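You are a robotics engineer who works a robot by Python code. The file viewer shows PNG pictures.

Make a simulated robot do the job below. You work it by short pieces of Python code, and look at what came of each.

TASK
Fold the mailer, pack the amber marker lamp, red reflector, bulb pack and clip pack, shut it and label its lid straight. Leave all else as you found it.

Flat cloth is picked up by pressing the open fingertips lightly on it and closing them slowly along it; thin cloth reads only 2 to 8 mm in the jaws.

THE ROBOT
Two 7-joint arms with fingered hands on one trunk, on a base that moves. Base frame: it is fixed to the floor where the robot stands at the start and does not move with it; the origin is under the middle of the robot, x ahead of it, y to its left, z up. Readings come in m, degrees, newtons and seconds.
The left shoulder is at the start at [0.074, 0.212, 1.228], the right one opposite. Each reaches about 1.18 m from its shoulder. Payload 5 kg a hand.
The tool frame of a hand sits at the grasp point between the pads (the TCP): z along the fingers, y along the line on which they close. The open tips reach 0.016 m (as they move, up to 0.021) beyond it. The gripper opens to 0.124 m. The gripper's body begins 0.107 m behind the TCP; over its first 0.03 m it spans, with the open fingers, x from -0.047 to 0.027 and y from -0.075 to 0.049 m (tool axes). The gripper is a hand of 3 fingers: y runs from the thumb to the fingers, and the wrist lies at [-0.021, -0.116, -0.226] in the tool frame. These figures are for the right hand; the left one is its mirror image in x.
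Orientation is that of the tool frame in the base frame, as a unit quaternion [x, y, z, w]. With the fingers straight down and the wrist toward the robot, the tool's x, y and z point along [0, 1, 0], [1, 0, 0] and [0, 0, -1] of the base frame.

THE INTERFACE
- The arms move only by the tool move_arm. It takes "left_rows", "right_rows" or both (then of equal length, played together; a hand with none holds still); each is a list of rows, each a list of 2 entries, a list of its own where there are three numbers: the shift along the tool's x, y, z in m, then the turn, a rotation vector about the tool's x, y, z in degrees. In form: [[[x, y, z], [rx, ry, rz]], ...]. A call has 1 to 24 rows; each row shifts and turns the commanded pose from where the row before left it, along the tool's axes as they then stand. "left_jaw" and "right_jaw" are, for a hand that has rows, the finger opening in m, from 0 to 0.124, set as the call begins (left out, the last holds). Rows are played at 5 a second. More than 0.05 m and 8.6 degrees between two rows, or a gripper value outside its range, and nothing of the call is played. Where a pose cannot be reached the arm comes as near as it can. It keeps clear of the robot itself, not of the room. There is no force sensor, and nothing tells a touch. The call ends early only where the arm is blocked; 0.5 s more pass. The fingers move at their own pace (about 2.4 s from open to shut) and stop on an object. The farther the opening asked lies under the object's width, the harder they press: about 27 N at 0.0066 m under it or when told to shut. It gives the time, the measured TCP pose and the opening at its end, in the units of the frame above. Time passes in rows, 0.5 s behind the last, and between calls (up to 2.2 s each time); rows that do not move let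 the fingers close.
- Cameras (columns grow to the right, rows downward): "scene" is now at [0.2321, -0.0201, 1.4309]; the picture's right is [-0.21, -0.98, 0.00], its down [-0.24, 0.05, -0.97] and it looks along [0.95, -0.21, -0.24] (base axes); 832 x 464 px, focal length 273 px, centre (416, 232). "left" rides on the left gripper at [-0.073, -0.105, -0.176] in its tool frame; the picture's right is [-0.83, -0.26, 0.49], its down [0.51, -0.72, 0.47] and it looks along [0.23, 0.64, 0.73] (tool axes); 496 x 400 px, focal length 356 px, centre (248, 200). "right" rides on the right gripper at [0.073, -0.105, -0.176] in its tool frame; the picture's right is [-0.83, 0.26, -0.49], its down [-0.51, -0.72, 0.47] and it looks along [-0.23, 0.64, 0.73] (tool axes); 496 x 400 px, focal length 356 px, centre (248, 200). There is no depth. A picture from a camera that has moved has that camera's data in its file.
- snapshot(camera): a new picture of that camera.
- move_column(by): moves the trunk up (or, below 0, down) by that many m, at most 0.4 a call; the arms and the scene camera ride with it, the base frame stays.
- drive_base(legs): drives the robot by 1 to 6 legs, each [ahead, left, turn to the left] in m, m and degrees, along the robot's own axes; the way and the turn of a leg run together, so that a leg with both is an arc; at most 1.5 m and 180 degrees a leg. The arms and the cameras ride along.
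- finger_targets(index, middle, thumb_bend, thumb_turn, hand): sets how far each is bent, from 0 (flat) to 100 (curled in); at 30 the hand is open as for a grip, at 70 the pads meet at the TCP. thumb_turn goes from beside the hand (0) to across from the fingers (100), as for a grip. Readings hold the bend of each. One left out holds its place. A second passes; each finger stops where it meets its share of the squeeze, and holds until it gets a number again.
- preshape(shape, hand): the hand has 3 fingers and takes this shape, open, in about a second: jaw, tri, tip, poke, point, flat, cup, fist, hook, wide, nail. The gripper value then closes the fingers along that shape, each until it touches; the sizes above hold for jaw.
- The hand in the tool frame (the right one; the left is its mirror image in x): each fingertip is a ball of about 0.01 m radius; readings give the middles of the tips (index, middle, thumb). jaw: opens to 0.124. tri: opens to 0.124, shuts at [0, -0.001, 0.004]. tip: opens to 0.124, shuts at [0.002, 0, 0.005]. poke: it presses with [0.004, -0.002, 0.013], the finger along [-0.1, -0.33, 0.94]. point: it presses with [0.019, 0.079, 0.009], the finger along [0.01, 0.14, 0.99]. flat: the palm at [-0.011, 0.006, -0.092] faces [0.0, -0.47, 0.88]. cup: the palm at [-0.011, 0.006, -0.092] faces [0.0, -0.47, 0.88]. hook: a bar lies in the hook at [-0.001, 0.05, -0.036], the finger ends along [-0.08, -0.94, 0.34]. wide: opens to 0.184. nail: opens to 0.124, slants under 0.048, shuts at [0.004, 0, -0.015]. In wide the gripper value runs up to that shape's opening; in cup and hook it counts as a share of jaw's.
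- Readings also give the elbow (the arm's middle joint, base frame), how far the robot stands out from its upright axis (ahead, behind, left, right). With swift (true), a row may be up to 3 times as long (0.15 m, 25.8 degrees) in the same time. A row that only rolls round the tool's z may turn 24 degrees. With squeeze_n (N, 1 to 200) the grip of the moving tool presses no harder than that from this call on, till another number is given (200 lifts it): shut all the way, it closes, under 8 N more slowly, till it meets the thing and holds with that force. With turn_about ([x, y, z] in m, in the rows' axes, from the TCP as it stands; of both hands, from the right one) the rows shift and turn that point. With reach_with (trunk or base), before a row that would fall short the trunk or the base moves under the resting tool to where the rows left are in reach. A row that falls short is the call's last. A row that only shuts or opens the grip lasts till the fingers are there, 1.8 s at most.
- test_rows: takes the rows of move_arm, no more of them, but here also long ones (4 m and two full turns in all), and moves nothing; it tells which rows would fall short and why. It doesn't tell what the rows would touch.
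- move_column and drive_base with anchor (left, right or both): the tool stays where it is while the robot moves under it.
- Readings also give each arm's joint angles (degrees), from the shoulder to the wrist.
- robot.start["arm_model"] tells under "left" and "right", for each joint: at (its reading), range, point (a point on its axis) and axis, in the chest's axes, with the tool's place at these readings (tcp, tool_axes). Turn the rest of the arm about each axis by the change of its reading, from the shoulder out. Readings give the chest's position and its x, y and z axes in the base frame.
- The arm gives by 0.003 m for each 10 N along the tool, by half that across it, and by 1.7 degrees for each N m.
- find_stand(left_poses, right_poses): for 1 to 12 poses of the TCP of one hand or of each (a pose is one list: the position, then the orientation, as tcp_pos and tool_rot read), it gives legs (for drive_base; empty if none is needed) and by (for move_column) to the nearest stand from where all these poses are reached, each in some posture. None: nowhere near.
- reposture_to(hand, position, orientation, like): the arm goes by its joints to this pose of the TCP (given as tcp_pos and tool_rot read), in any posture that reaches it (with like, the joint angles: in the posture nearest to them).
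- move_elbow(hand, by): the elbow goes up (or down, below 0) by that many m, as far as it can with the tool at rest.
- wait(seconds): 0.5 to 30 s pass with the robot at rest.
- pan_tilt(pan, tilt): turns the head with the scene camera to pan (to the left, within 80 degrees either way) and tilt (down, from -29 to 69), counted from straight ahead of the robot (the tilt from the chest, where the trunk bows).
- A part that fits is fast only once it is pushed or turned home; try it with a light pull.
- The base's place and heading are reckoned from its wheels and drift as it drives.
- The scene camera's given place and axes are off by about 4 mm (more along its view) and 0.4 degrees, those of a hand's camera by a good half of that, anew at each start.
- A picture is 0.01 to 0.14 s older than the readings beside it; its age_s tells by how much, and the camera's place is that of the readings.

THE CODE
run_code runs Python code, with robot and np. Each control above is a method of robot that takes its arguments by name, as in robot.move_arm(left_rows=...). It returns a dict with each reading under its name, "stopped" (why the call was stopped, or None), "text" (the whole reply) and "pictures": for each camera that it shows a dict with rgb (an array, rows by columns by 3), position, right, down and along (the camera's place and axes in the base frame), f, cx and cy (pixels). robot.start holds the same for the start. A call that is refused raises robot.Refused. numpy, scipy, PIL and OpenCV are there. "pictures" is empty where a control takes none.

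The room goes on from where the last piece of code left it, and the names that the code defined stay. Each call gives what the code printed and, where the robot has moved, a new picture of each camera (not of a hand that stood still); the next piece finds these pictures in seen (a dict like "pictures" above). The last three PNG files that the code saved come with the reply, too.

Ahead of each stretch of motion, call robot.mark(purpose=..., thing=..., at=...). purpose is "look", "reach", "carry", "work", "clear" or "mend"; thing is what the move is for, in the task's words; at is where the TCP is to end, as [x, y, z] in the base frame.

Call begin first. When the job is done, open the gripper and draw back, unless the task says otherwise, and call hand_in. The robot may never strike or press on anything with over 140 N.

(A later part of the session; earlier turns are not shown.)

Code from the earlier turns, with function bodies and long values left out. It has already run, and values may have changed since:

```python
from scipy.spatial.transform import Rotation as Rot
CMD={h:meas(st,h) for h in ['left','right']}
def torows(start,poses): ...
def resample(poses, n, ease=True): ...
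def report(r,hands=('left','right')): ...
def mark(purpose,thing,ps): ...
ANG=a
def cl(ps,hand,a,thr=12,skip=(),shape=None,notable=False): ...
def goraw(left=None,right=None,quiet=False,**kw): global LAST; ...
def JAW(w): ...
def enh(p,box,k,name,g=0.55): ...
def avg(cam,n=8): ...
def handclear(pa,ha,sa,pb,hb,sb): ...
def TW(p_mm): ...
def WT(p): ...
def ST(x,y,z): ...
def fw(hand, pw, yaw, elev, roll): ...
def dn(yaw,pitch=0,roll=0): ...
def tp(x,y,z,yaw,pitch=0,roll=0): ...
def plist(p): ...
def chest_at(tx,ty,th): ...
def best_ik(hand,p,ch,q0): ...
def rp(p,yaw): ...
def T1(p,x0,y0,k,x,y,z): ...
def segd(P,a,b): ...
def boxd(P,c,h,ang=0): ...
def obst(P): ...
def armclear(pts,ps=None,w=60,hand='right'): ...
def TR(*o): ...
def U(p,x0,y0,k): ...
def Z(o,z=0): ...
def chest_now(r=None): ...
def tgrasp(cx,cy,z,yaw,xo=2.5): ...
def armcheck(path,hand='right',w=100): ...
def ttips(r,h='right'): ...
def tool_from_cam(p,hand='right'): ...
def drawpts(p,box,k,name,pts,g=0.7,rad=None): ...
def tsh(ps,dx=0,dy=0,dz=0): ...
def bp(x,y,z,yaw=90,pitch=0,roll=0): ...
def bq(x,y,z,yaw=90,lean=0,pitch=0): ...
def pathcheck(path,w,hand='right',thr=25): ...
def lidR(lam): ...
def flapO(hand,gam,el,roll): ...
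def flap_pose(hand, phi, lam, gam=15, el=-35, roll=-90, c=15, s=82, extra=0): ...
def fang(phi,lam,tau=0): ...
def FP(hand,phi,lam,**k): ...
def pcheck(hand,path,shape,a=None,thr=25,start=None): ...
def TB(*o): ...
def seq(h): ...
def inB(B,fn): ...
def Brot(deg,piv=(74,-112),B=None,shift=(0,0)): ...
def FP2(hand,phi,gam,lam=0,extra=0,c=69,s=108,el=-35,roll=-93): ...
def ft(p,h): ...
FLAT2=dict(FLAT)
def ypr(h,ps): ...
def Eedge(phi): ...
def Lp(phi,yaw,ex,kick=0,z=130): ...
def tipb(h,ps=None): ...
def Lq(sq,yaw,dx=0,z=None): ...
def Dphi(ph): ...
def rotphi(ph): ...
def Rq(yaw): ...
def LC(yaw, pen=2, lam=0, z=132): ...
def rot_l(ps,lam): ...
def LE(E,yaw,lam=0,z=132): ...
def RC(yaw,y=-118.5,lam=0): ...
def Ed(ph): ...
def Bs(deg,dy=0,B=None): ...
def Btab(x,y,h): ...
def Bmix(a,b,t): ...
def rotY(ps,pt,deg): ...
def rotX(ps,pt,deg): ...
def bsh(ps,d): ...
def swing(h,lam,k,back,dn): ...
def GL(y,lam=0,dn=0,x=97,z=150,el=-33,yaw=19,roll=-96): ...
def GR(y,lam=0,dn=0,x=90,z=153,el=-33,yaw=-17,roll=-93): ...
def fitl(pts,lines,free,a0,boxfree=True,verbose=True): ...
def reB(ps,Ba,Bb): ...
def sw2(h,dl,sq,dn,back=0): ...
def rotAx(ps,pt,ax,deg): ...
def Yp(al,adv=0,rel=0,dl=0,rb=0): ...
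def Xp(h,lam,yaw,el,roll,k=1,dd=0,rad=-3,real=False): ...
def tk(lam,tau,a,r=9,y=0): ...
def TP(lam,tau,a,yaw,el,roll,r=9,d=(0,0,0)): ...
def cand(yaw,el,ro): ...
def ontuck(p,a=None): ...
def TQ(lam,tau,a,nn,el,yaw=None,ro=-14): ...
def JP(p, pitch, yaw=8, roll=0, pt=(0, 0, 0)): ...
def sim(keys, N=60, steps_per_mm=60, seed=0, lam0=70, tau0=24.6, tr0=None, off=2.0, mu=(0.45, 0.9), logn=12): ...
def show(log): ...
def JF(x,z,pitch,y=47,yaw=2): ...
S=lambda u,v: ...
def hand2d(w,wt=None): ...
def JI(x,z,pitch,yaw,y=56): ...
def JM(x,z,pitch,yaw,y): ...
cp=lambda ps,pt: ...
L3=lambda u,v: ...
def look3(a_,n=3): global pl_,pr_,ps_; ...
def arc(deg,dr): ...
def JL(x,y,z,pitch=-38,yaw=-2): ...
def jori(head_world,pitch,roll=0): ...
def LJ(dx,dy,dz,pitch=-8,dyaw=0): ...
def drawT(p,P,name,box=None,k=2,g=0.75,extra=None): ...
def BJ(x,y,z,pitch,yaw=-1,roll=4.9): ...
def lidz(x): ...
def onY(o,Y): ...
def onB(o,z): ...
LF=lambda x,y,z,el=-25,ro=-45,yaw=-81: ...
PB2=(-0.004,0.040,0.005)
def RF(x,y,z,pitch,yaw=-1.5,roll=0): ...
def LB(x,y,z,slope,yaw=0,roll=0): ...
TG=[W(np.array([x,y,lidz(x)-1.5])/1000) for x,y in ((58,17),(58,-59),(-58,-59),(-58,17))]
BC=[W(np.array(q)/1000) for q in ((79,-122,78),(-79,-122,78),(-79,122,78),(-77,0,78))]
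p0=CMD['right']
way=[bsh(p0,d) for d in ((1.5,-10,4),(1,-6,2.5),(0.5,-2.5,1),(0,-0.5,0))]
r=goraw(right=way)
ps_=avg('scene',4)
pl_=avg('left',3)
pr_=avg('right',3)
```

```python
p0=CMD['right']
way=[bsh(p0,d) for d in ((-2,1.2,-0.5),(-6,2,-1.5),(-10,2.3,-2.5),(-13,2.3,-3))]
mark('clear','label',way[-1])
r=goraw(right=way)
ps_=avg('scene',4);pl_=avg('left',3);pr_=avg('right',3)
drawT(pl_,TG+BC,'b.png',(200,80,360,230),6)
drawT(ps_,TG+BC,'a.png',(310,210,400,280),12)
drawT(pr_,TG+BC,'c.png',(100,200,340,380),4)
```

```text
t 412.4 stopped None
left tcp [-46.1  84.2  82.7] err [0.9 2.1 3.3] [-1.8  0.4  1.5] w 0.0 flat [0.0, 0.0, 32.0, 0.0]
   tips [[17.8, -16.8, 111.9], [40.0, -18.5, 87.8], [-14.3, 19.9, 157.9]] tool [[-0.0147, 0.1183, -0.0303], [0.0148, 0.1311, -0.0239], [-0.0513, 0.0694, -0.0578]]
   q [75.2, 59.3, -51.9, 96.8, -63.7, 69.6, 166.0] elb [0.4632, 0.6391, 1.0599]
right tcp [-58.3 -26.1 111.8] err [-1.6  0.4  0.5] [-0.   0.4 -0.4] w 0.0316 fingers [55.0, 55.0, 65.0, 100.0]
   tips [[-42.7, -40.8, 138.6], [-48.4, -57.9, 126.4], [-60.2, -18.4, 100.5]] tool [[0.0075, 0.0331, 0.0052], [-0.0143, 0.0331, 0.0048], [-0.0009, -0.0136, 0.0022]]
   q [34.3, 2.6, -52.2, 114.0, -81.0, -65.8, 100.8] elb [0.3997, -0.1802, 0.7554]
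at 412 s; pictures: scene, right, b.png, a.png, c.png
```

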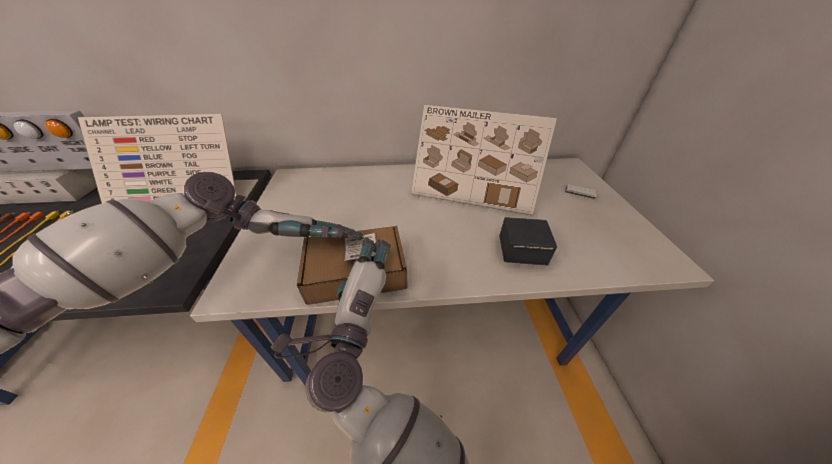

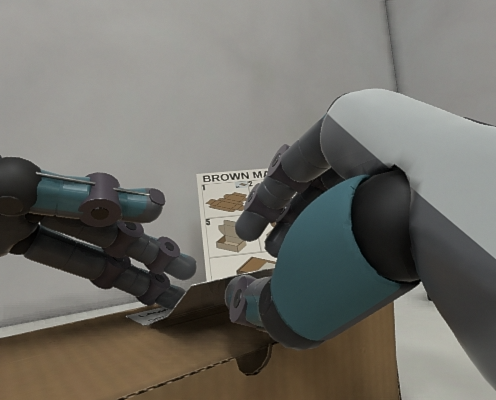

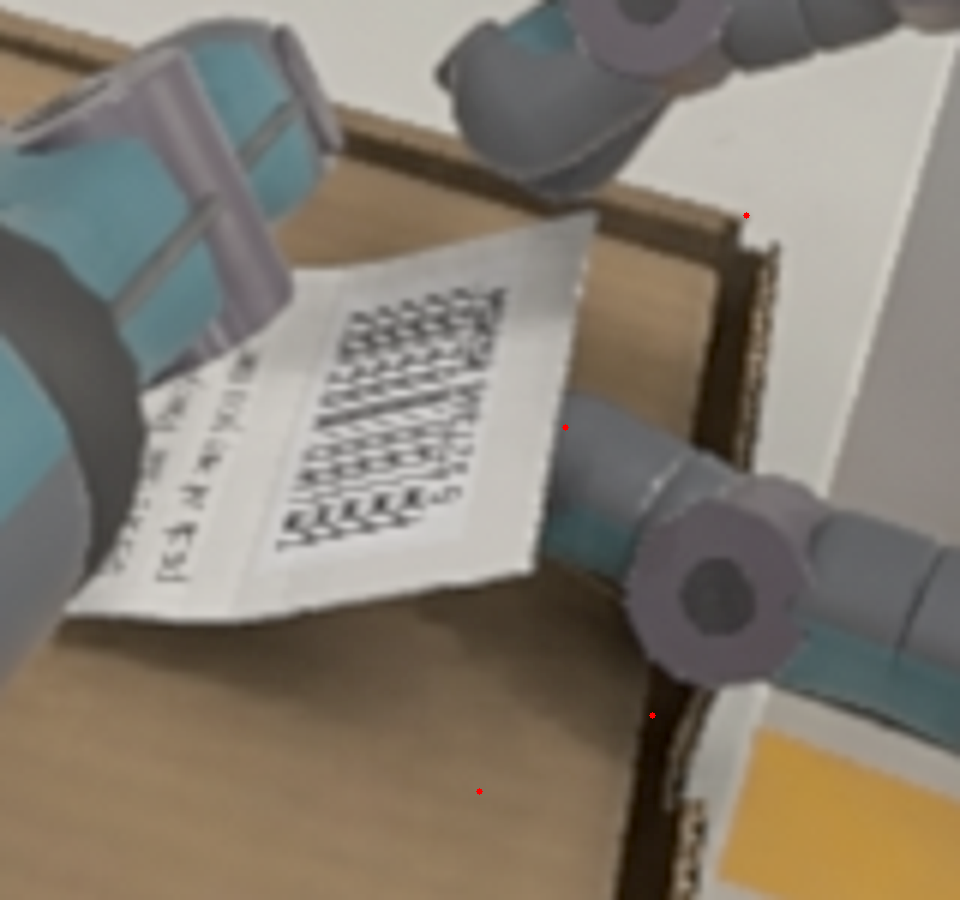

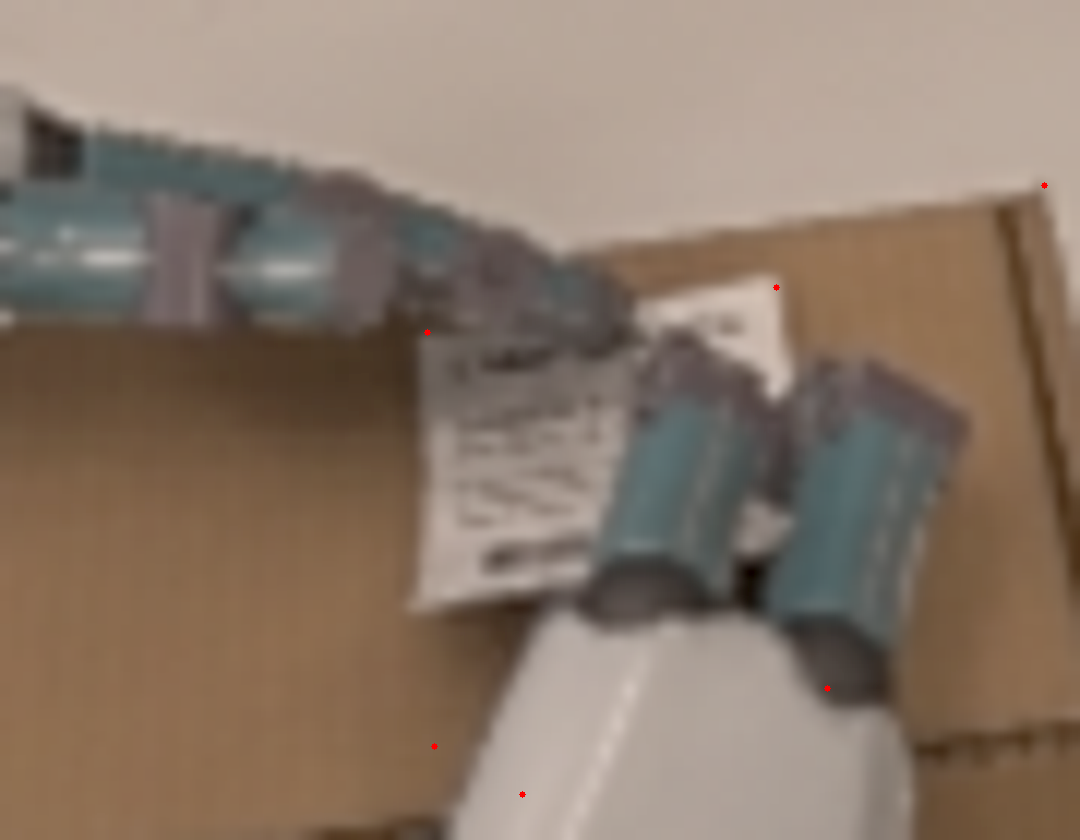

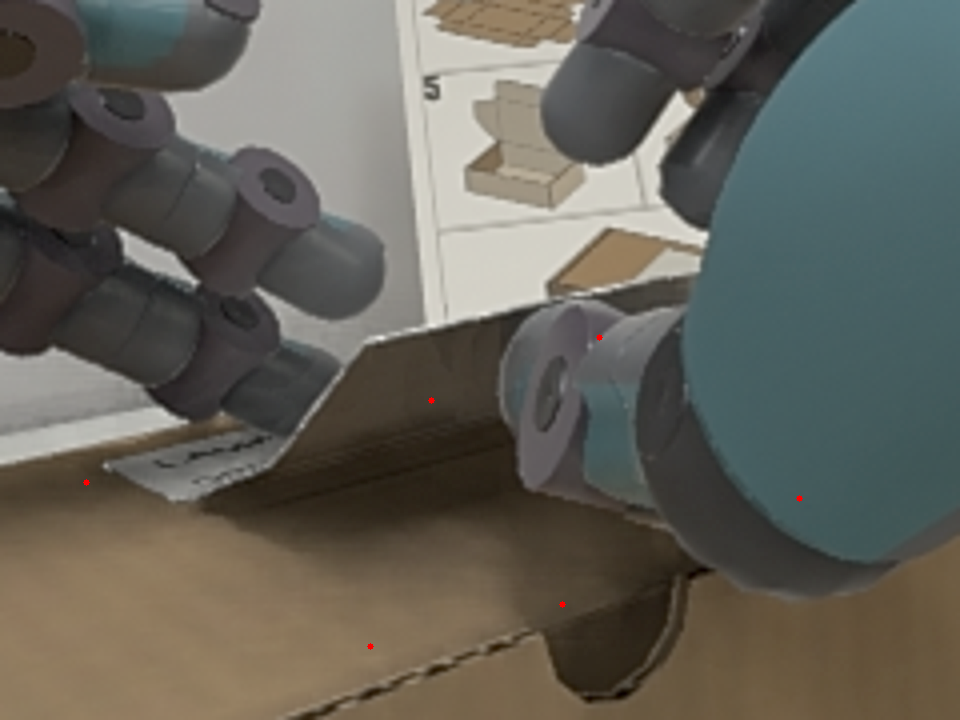

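```python
uS=U(ps_,310,210,12);uL=U(pl_,200,80,6);uR=U(pr_,100,200,4)
print('far',[onB(uS(*q),77).tolist() for q in ((419,338),(779,276),(790,385),(427,450))])
for k,o in {'FL':(uS(419,338),uR(104,466)),'NL':(uS(411,613),uR(367,344)),'NLl':(uS(411,613),uL(530,573)),'NLlr':(uR(367,344),uL(530,573)),'K1L':(uL(228,622),uR(270,468))}.items(): print(k,TB(*o))
print('left cam: near edge',onB(uL(530,573),110),onB(uL(597,209),110))
print('back edge',onB(uS(600,248),78),onB(uS(1045,192),78))
```

```text
far [[55.8, 18.7], [60.8, -59.9], [25.4, -59.3], [20.6, 17.2]]
FL ([50.1, 16.9, 81.1], [1.3, 1.3])
NL ([-58.4, 14.4, 111.1], [0.6, 0.6])
NLl ([-55.5, 15.3, 108.7], [0.1, 0.1])
NLlr ([-55.7, 13.6, 109.3], [1.5, 1.5])
K1L ([-23.0, 14.5, 89.0], [1.2, 1.2])
left cam: near edge [-55.3  16.6] [-52.8 -59.6]
back edge [ 76.8 -21.4] [  76.6 -122. ]
at 412 s; pictures: none, as the robot has not moved
```

```python
p0=CMD['right']
way=[bsh(p0,d) for d in ((0.5,2,0),(0.5,4,0),(0,4.3,0),(-5,4.3,-0.5),(-13,4.3,-1),(-23,4.3,0),(-33,4,2),(-40,4,4))]
mark('clear','label',way[-1])
r=goraw(right=way)
ps_=avg('scene',6);pl_=avg('left',3);pr_=avg('right',3)
drawT(pl_,TG+BC,'b.png',(200,80,400,280),5)
drawT(ps_,TG+BC,'a.png',(310,210,400,280),12)
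drawT(pr_,TG+BC,'c.png',(60,200,340,400),4)
```

```text
t 414.5 stopped None
left tcp [-45.6  83.9  83.1] err [1.3 1.8 3.7] [-1.9  0.4  1.6] w 0.0 flat [0.0, 0.0, 32.0, 0.0]
   tips [[18.3, -17.0, 112.5], [40.4, -18.8, 88.5], [-13.9, 19.7, 158.4]] tool [[-0.0147, 0.1183, -0.0303], [0.0148, 0.1311, -0.0239], [-0.0513, 0.0694, -0.0578]]
   q [75.2, 59.2, -51.9, 96.8, -63.7, 69.5, 166.0] elb [0.4654, 0.6403, 1.0615]
right tcp [-96.8 -21.9 114.1] err [-0.1  0.5 -1.2] [-0.   0.4 -0.4] w 0.0317 fingers [55.0, 55.0, 65.0, 100.0]
   tips [[-81.2, -36.6, 140.9], [-86.9, -53.7, 128.7], [-98.6, -14.3, 102.8]] tool [[0.0075, 0.0331, 0.0052], [-0.0143, 0.0331, 0.0048], [-0.0009, -0.0136, 0.0022]]
   q [31.1, 3.8, -54.4, 118.1, -83.2, -67.3, 99.7] elb [0.3713, -0.195, 0.7517]
at 414 s; pictures: scene, right, b.png, a.png, c.png
```

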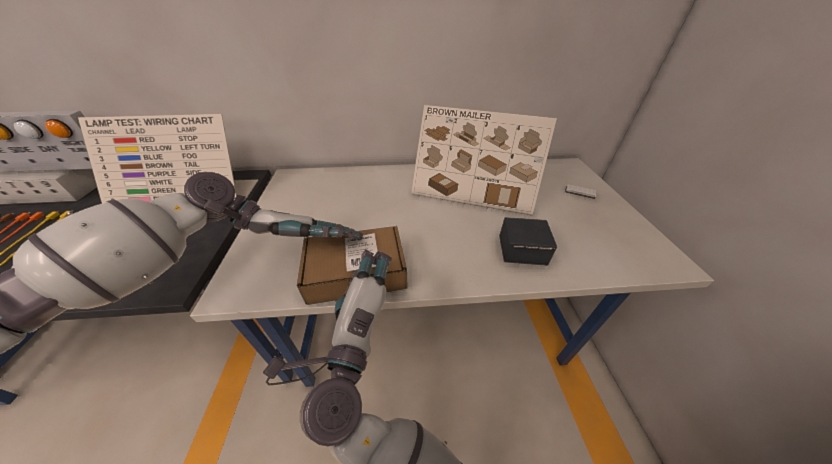

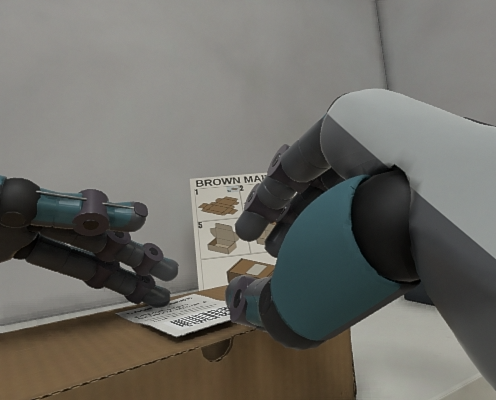

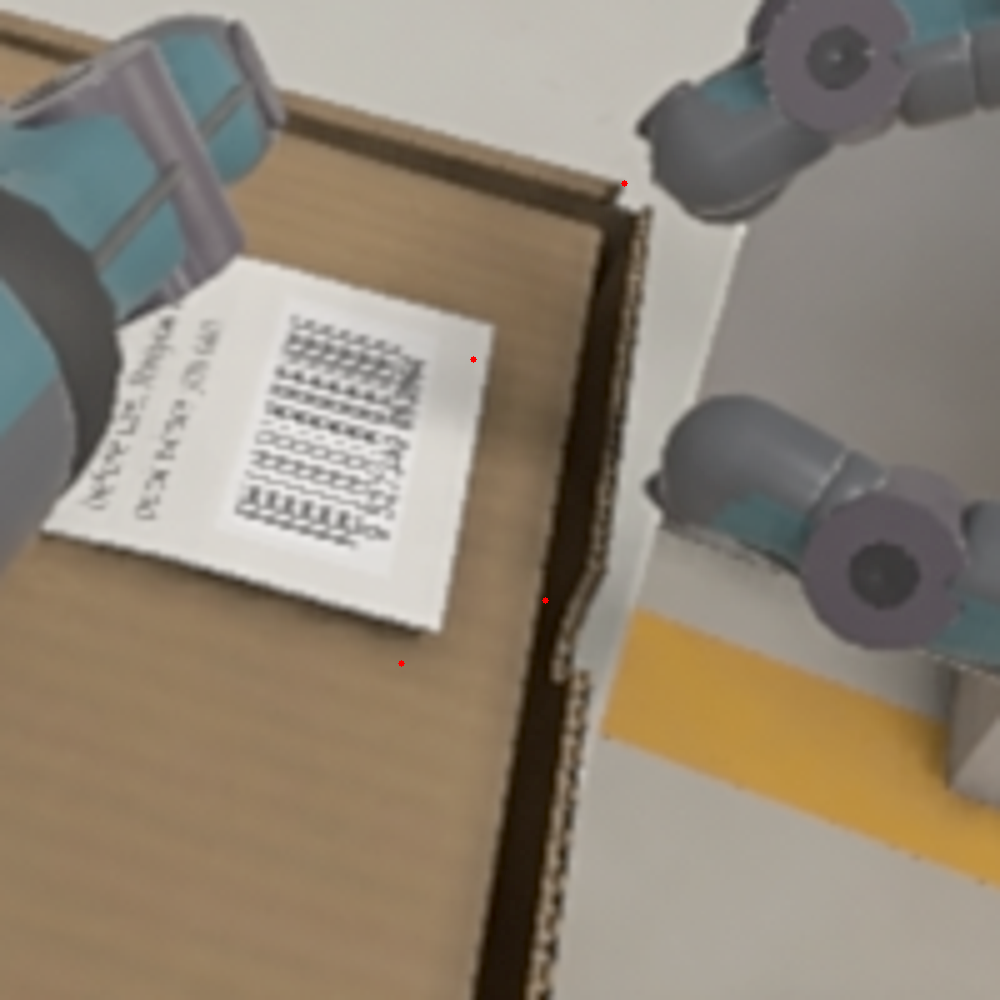

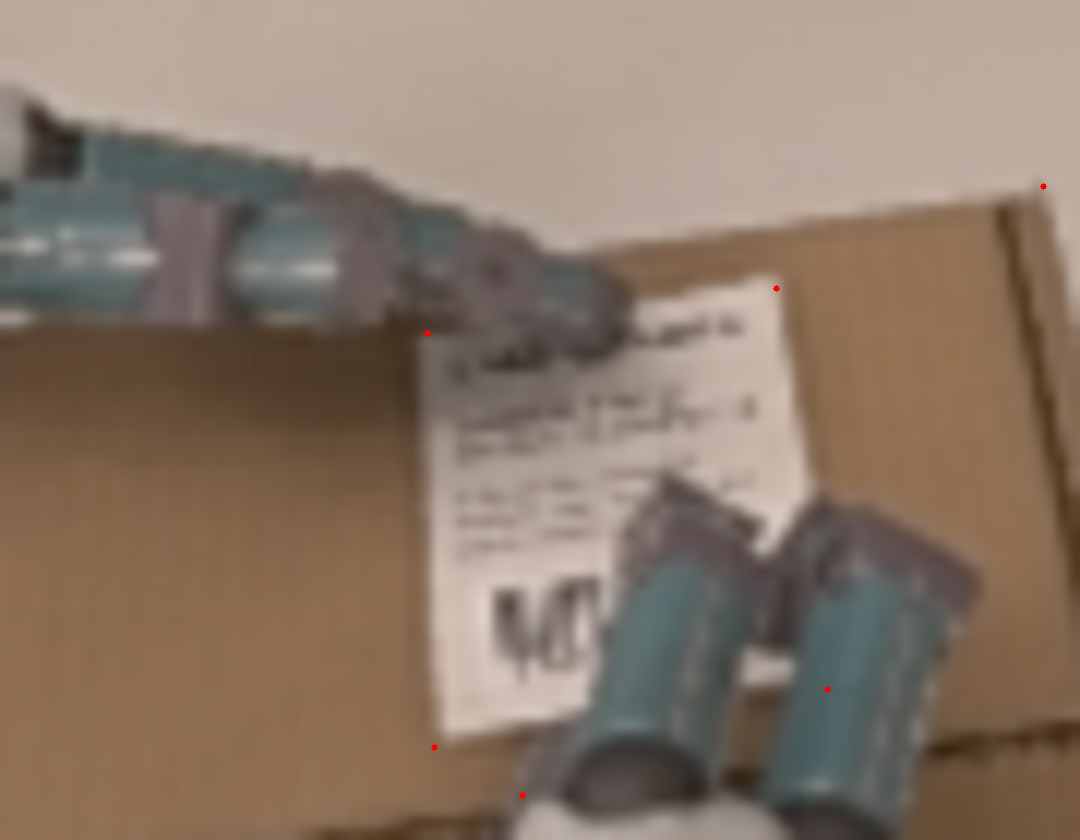

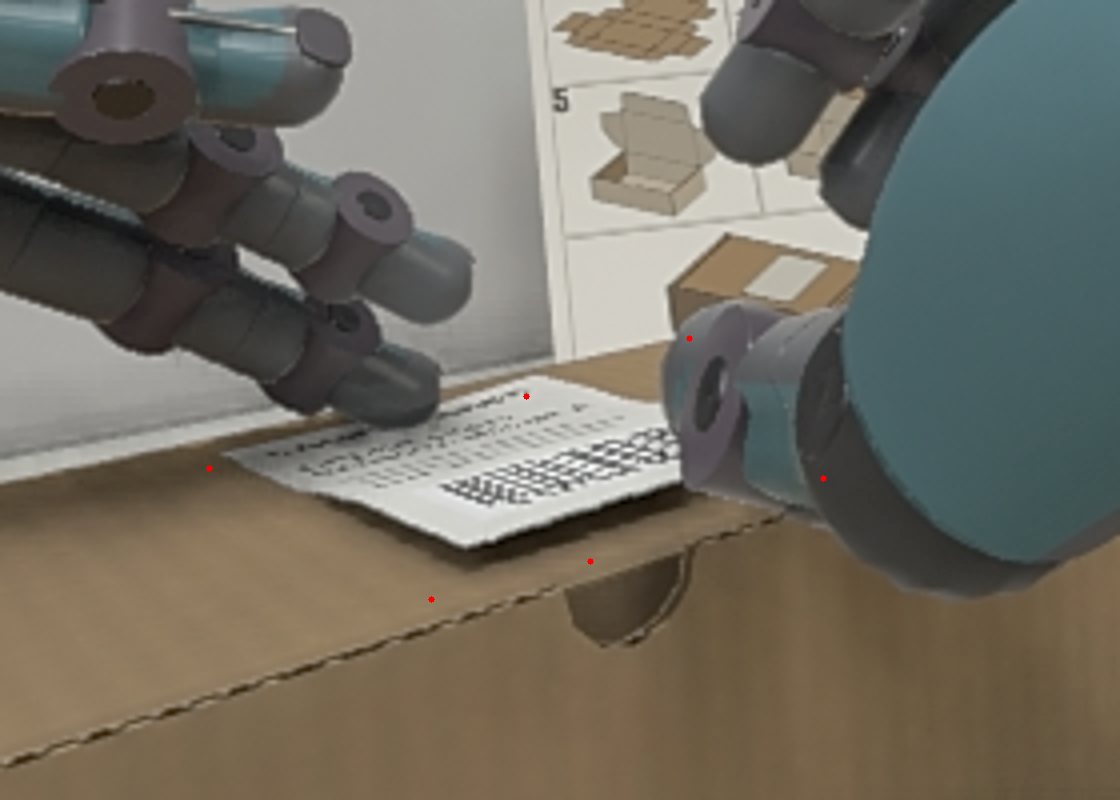

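```python
uS=U(ps_,310,210,12);uL=U(pl_,200,80,5);uR=U(pr_,60,200,4)
print('far',[onB(uS(*q),77).tolist() for q in ((419,338),(779,276))])
for k,o in {'FL':(uS(419,338),uR(219,453)),'FR':(uS(779,276),uR(541,374)),'NL':(uS(441,745),uR(469,549)),'NLl':(uS(441,745),uL(440,632)),'NLlr':(uR(469,549),uL(440,632))}.items(): print(k,TB(*o))
for z in (78,80): print('left cam z',z,'NL',onB(uL(440,632),z),'NR',onB(uL(495,326),z),'left edge',onB(uL(42,529),z-1.5),'right edge',onB(uL(245,256),z-1))
print('lid front edge',onB(uL(600,233),73),onB(uL(472,995),73),'right wall top',onB(uL(618,187),78),onB(uL(290,95),78))
print('scene left edge',onB(uS(419,338),77),onB(uS(441,745),80))
```

```text
far [[56.1, 18.8], [61.1, -59.9]]
FL ([51.0, 17.4, 81.0], [0.8, 0.8])
FR ([54.1, -60.7, 82.3], [1.0, 1.0])
NL ([-65.3, 14.0, 81.5], [0.5, 0.5])
NLl ([-62.4, 14.6, 79.3], [0.4, 0.4])
NLlr ([-62.2, 13.0, 79.6], [1.0, 1.0])
left cam z 78 NL [-62.2  12.9] NR [-60.2 -64.2] left edge [-0.5 13.9] right edge [-13.4 -65.4]
left cam z 80 NL [-62.   14.8] NR [-60.  -61.4] left edge [-0.9 15.8] right edge [-13.7 -62.7]
lid front edge [ -76.8 -110.1] [-76.7  69.2] right wall top [ -78.  -119.9] [  -9.6 -120.3]
scene left edge [56.1 18.8] [-63.5  14.7]
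at 414 s; pictures: none, as the robot has not moved
```

```python
print(cp(CMD['right'],PB2))
wayR=[RF(-82,-42,136,-25,yaw=-4,roll=31),RF(-77,-37,131,-29,yaw=-3,roll=24),RF(-71,-32,124,-33,roll=17),RF(-63,-28,115,-37,roll=10),RF(-55,-25.5,105,-41,roll=3),RF(-47,-25,95,-43),RF(-44,-24.5,89,-43),RF(-43.5,-23,85.5,-43),RF(-43.5,-21.5,83,-43),RF(-43.5,-21,81,-43)]
print([round(np.degrees(Rot.from_matrix(a[1].T@b[1]).magnitude()),1) for a,b in zip([CMD['right']]+wayR[:-1],wayR)])
wayR=resample([CMD['right']]+wayR[:6],8,False)+wayR[6:]
t_=robot.test_rows(right_rows=torows(CMD['right'],wayR))['text'];print(t_)
for p in wayR: print(cp(p,PB2),[x for x in cl(p,'right',ANG,20,shape=JAW(30)) if x[1].startswith('th')][:1],[x for x in cl(p,'right',ANG,20,shape=JAW(60)) if x[1].startswith('th')][:2],[x for x in cl(p,'right',ANG,20,shape=JAW(80)) if x[1].startswith('th')][:2],handclear(CMD['left'],'left',FLAT2,p,'right',JAW(60))[0])
```

```text
[-82.3 -50.6 140.6]
[np.float64(13.6), np.float64(8.3), np.float64(8.5), np.float64(8.1), np.float64(8.1), np.float64(3.6), np.float64(0.0), np.float64(0.0), np.float64(0.0), np.float64(0.0)]
every row is in reach
right fingertips at the last pose, as now bent (base frame): [[0.866, 0.203, 0.894], [0.872, 0.181, 0.894], [0.836, 0.186, 0.862]]
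[-82.  -46.8 138.5] [(15, 'th2', 'front')] [(17, 'th2', 'front')] [(20, 'th2', 'front')] (63, 'thumb', 'idx2')
[-82.  -42.7 136.4] [(17, 'th2', 'front')] [] [] (62, 'thumb', 'idx2')
[-78.9 -38.9 133. ] [(16, 'th2', 'front')] [] [] (57, 'thumb', 'idx2')
[-74.8 -35.2 128.5] [(15, 'th2', 'front')] [] [] (53, 'thumb', 'idx2')
[-70.1 -31.5 123. ] [(14, 'th2', 'front')] [] [] (49, 'thumb', 'idx2')
[-63.9 -28.4 116. ] [(11, 'th2', 'front')] [] [] (46, 'thumb', 'idx2')
[-57.6 -26.3 108.4] [(8, 'th2', 'front')] [(19, 'th2', 'front')] [] (43, 'thumb', 'idx1')
[-47. -25.  95.] [(1, 'th2', 'front')] [(13, 'th2', 'front')] [] (35, 'thumb', 'idx0')
[-44.  -24.5  89. ] [(-1, 'th2', 'front')] [(10, 'th2', 'front'), (17, 'th2', 'tuck')] [(15, 'th2', 'table'), (18, 'th2', 'front')] (33, 'thumb', 'idx0')
[-43.5 -23.   85.5] [(-1, 'th2', 'front')] [(10, 'th2', 'front'), (17, 'th2', 'tuck')] [(12, 'th2', 'table'), (18, 'th2', 'front')] (33, 'thumb', 'idx0')
[-43.5 -21.5  83. ] [(-1, 'th2', 'front')] [(10, 'th2', 'front'), (16, 'th2', 'table')] [(9, 'th2', 'table'), (18, 'th2', 'front')] (33, 'thumb', 'idx0')
[-43.5 -21.   81. ] [(-1, 'th2', 'front')] [(10, 'th2', 'front'), (14, 'th2', 'table')] [(7, 'th2', 'table'), (18, 'th2', 'front')] (34, 'thumb', 'idx0')
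at 414 s; pictures: scene
```

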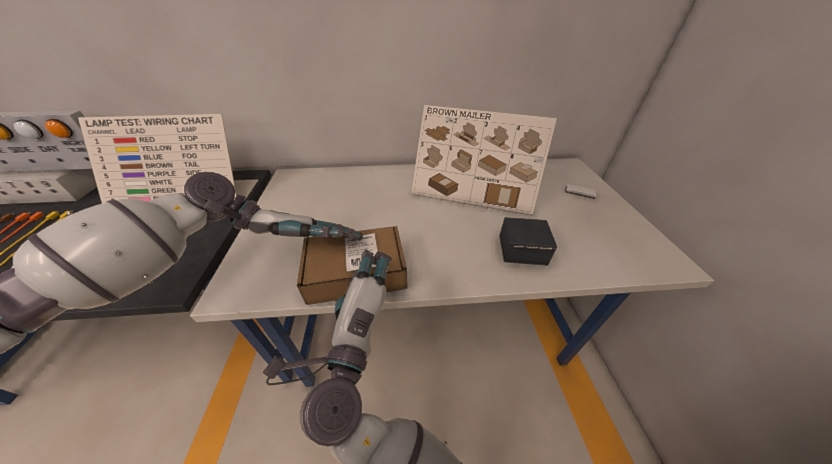

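```python
mark('work','label',wayR[-1])
r=goraw(right=wayR[:7],right_jaw=0.06,quiet=True);report(r,['right'])
ft=np.array(r['right_fingertips'])
if ft[2,1]<-0.034 and abs(ft[0,1]-0.04)<0.005 and abs(ft[1,1]-0.04)<0.005:
    r=goraw(right=wayR[7:])
ps_=avg('scene',4);pl_=avg('left',3);pr_=avg('right',3)
drawT(pl_,TG+BC,'b.png',(200,80,400,280),5)
drawT(ps_,TG+BC,'a.png',(310,210,400,280),12)
drawT(pr_,TG+BC,'c.png',(0,100,400,400),3)
```

```text
t 416.5 stopped None
right tcp [-86.9 -18.3  80.9] err [-0.1  0.6 -0.4] [ 0.1  0.1 -0.3] w 0.0569 jaw [50.0, 50.0, 51.0, 100.0]
   tips [[-57.0, -13.6, 108.8], [-57.7, -37.7, 106.7], [-109.9, -15.5, 46.7]] tool [[0.0079, 0.04, 0.0054], [-0.0163, 0.04, 0.0053], [-0.0008, -0.0411, 0.0042]]
   q [41.6, 16.5, -57.2, 125.7, -48.0, -62.8, 62.4] elb [0.4641, -0.2902, 0.7768]
t 418.0 stopped None
left tcp [-44.9  83.   83.8] err [2.1 0.9 4.4] [-1.6  0.4  1.5] w 0.0 flat [0.0, 0.0, 32.0, 0.0]
   tips [[18.9, -18.2, 112.5], [41.2, -19.8, 89.0], [-13.0, 18.4, 158.7]] tool [[-0.0147, 0.1183, -0.0303], [0.0145, 0.1311, -0.0245], [-0.0513, 0.0694, -0.0578]]
   q [75.2, 59.2, -52.0, 96.7, -63.8, 69.6, 166.1] elb [0.4652, 0.6375, 1.0665]
right tcp [-75.4 -16.3  58.9] err [-1.  -0.1  3.8] [-0.7 -0.2 -0.2] w 0.0626 jaw [50.0, 49.0, 51.0, 100.0]
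   tips [[-43.7, -8.9, 85.0], [-43.9, -32.9, 87.0], [-99.9, -16.6, 25.7]] tool [[0.0081, 0.0405, 0.0057], [-0.0159, 0.0422, 0.0048], [-0.0008, -0.0411, 0.0042]]
   q [43.6, 15.9, -58.4, 122.8, -45.9, -64.6, 58.1] elb [0.4814, -0.2872, 0.7834]
at 418 s; pictures: scene, right, b.png, a.png, c.png
```

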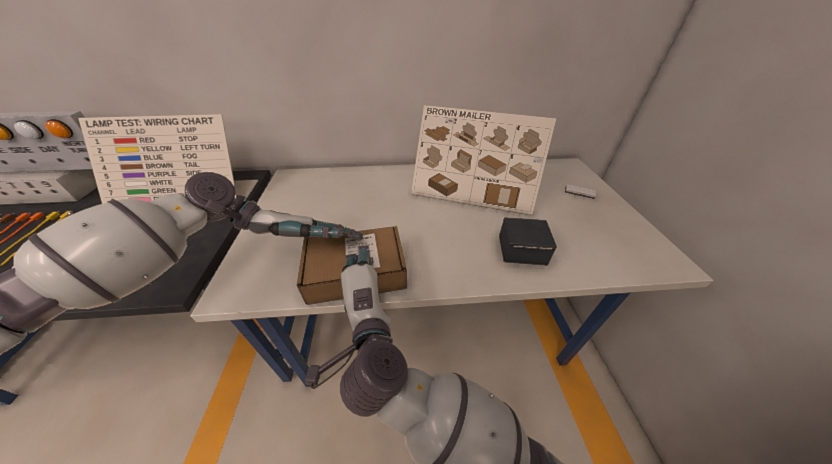

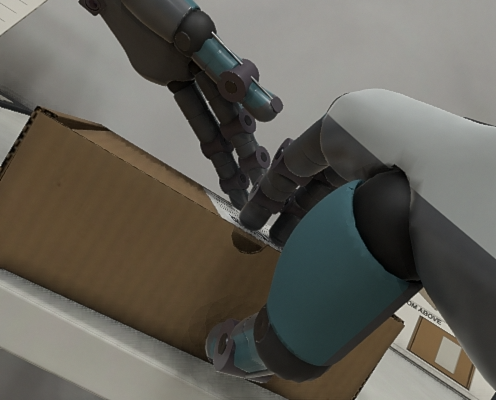

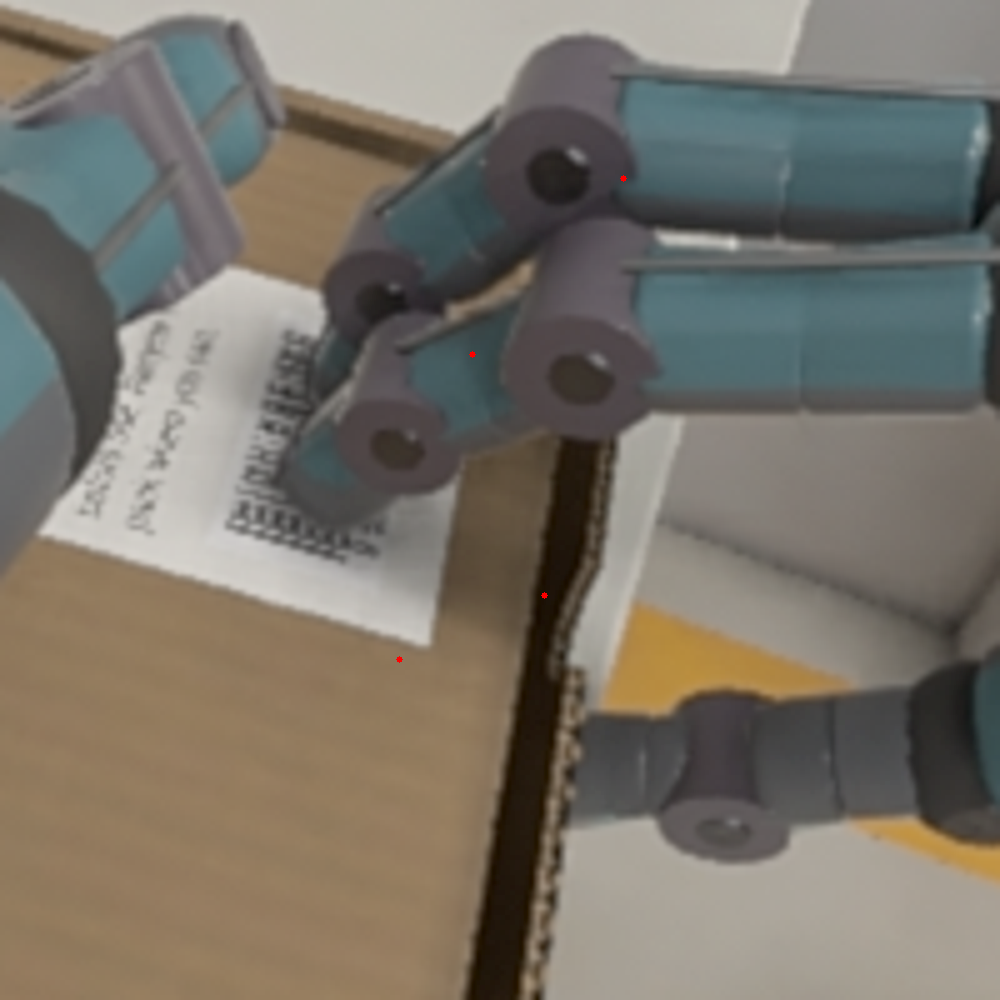

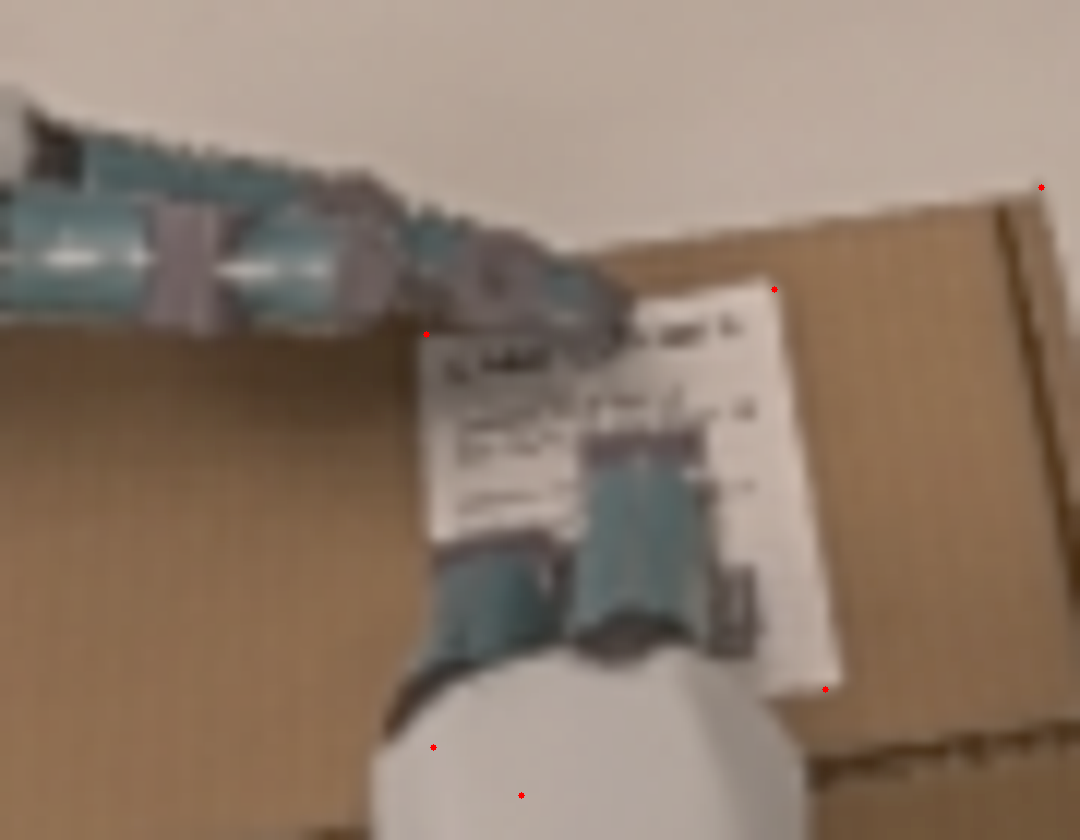

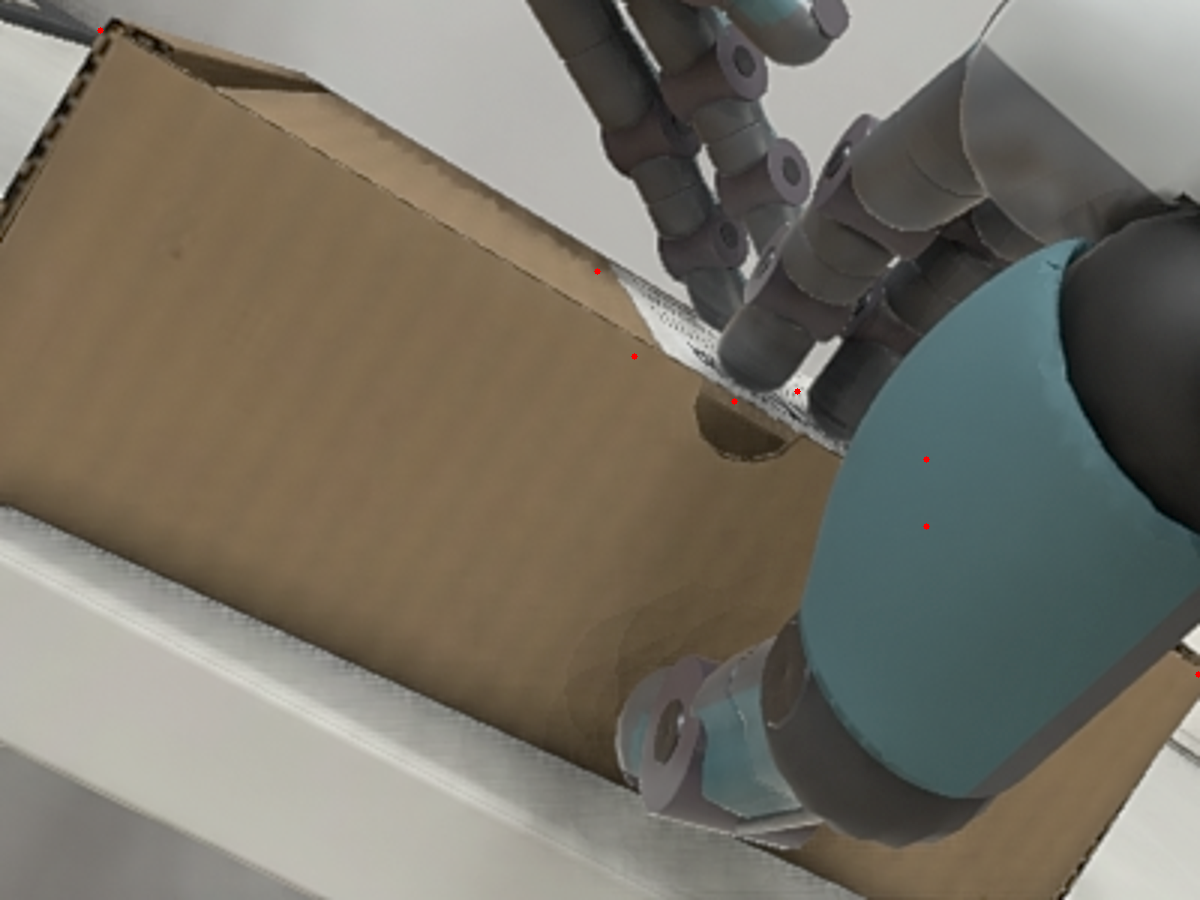

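```python
uS=U(ps_,310,210,12);uL=U(pl_,200,80,5)
a,b=onB(uS(772,276),77),onB(uS(843,685),75);print('scene right edge',a,b,np.degrees(np.arctan2(a[1]-b[1],a[0]-b[0])))
a,b=onB(uL(38,536),76),onB(uL(430,647),74.5);print('left cam left edge',a,b,np.degrees(np.arctan2(a[1]-b[1],a[0]-b[0])))
a,b=onB(uL(466,460),74.5),onB(uL(430,647),74.5);print('near edge',a,b,np.degrees(np.arctan2(a[0]-b[0],b[1]-a[1])))
a,b=onB(uL(557,450),73),onB(uL(466,995),73);print('lid edge',a,b,np.degrees(np.arctan2(a[0]-b[0],b[1]-a[1])))
PL0=pl_;PS0=ps_
way=[RF(-43.5,-19,81.5,-43),RF(-43.5,-16.5,82,-43),RF(-43.5,-14,82,-43)]
mark('work','label',way[-1])
r=goraw(right=way)
ps_=avg('scene',4);pl_=avg('left',3)
drawT(pl_,TG+BC,'b.png',(200,80,400,280),5)
drawT(ps_,TG+BC,'a.png',(310,210,400,280),12)
```

```text
scene right edge [ 61.7 -58.8] [-59.  -62.5] 1.7558245066622071
left cam left edge [-0.8 15.9] [-62.   13.9] 1.871744965288753
near edge [-61.1 -29.7] [-62.   13.9] 1.1825431033408742
lid edge [-76.  -40.5] [-76.4  70. ] 0.20740463077632476
t 419.1 stopped None
left tcp [-44.4  83.1  84.3] err [2.5 1.  4.9] [-1.9  0.4  1.5] w 0.0 flat [0.0, 0.0, 32.0, 0.0]
   tips [[19.7, -17.7, 113.7], [41.8, -19.0, 89.7], [-12.5, 19.0, 159.5]] tool [[-0.0147, 0.1183, -0.0303], [0.0149, 0.1307, -0.0241], [-0.0513, 0.0694, -0.0578]]
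   q [75.1, 59.2, -51.9, 96.7, -63.8, 69.5, 166.0] elb [0.4678, 0.6389, 1.063]
right tcp [-74.5 -10.1  60.8] err [-0.2 -0.9  4.7] [-0.7 -0.3 -0.1] w 0.061 jaw [51.0, 50.0, 51.0, 100.0]
   tips [[-44.8, -2.3, 85.6], [-44.2, -26.3, 86.8], [-99.0, -10.4, 27.6]] tool [[0.0085, 0.0382, 0.0051], [-0.0155, 0.0399, 0.0053], [-0.0008, -0.0411, 0.0042]]
   q [43.6, 15.1, -58.7, 122.5, -46.4, -64.9, 57.8] elb [0.4803, -0.2787, 0.7836]
at 419 s; pictures: scene, right, b.png, a.png
```

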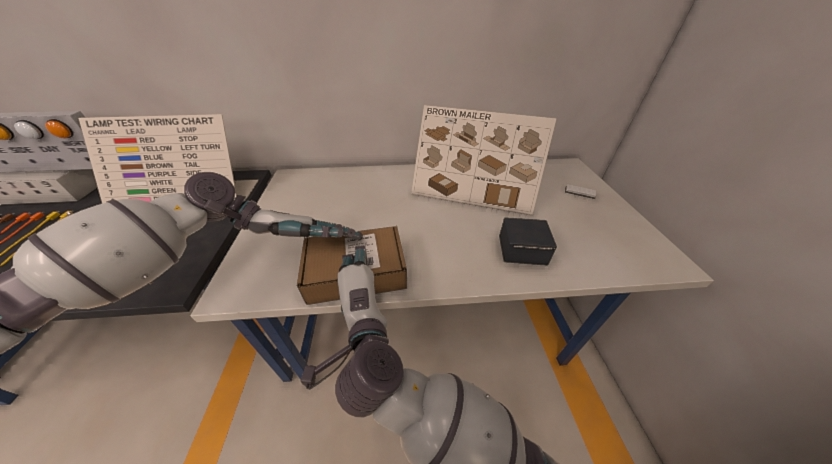

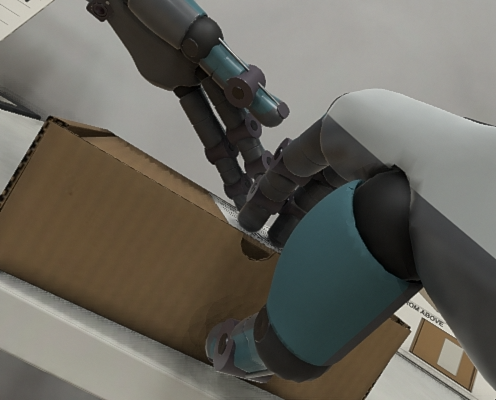

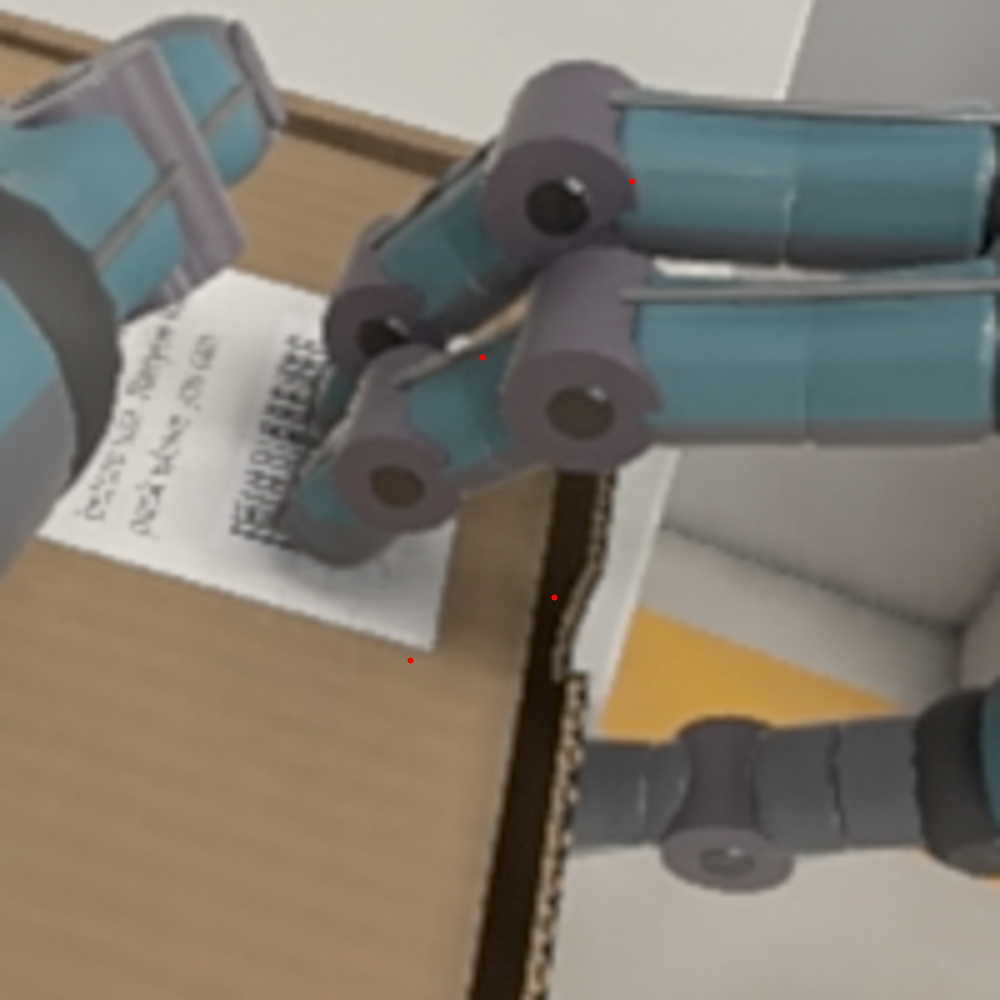

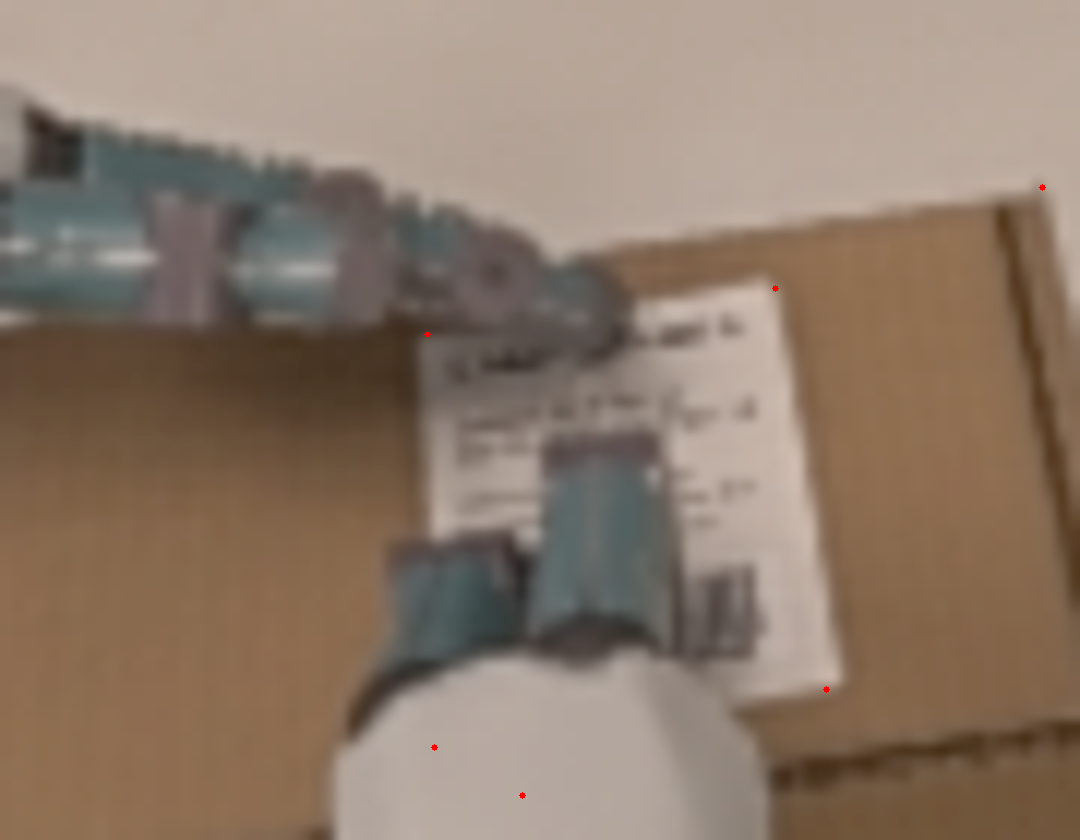

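```python
wr=[RF(-43.5,-10,83,-43),RF(-44.5,-17,83,-43),RF(-46,-27,83,-43),RF(-47.5,-36,82.5,-43),RF(-48,-41,82,-43)]
U_=[CMD['left'],LF(41,-48,82),LF(32,-52,82),LF(10,-52,81.7),LF(2,-44,81.5),LF(2,-2,81.5),LF(10,6,81.7),LF(34,6,82),LF(42,4,81)]
wl=resample(U_,16)
print(robot.test_rows(left_rows=torows(CMD['left'],wl))['text'])
hc=[handclear(p,'left',FLAT2,wr[-1],'right',JAW(60))[0] for p in wl];print(min(hc))
print(armcheck(wl[:7],'left',0))
print([tipb('left',p).round().tolist() for p in wl])
```

```text
every row is in reach
left fingertips at the last pose, as now bent (base frame): [[0.926, 0.235, 0.923], [0.948, 0.242, 0.898], [0.887, 0.262, 0.97]]
(8, 'thumb', 'idx0')
(3, [75.0, 60.0, -54.0, 103.0, -66.0, 67.0, 172.0], [-305.0, 324.0, 246.0], {})
[[41.0, -27.0, 80.0], [41.0, -38.0, 81.0], [41.0, -48.0, 82.0], [31.0, -52.0, 82.0], [21.0, -52.0, 82.0], [10.0, -52.0, 82.0], [3.0, -45.0, 82.0], [2.0, -35.0, 82.0], [2.0, -24.0, 82.0], [2.0, -14.0, 82.0], [2.0, -3.0, 82.0], [8.0, 4.0, 82.0], [18.0, 6.0, 82.0], [29.0, 6.0, 82.0], [37.0, 5.0, 82.0], [42.0, 4.0, 81.0]]
at 419 s; pictures: scene
```

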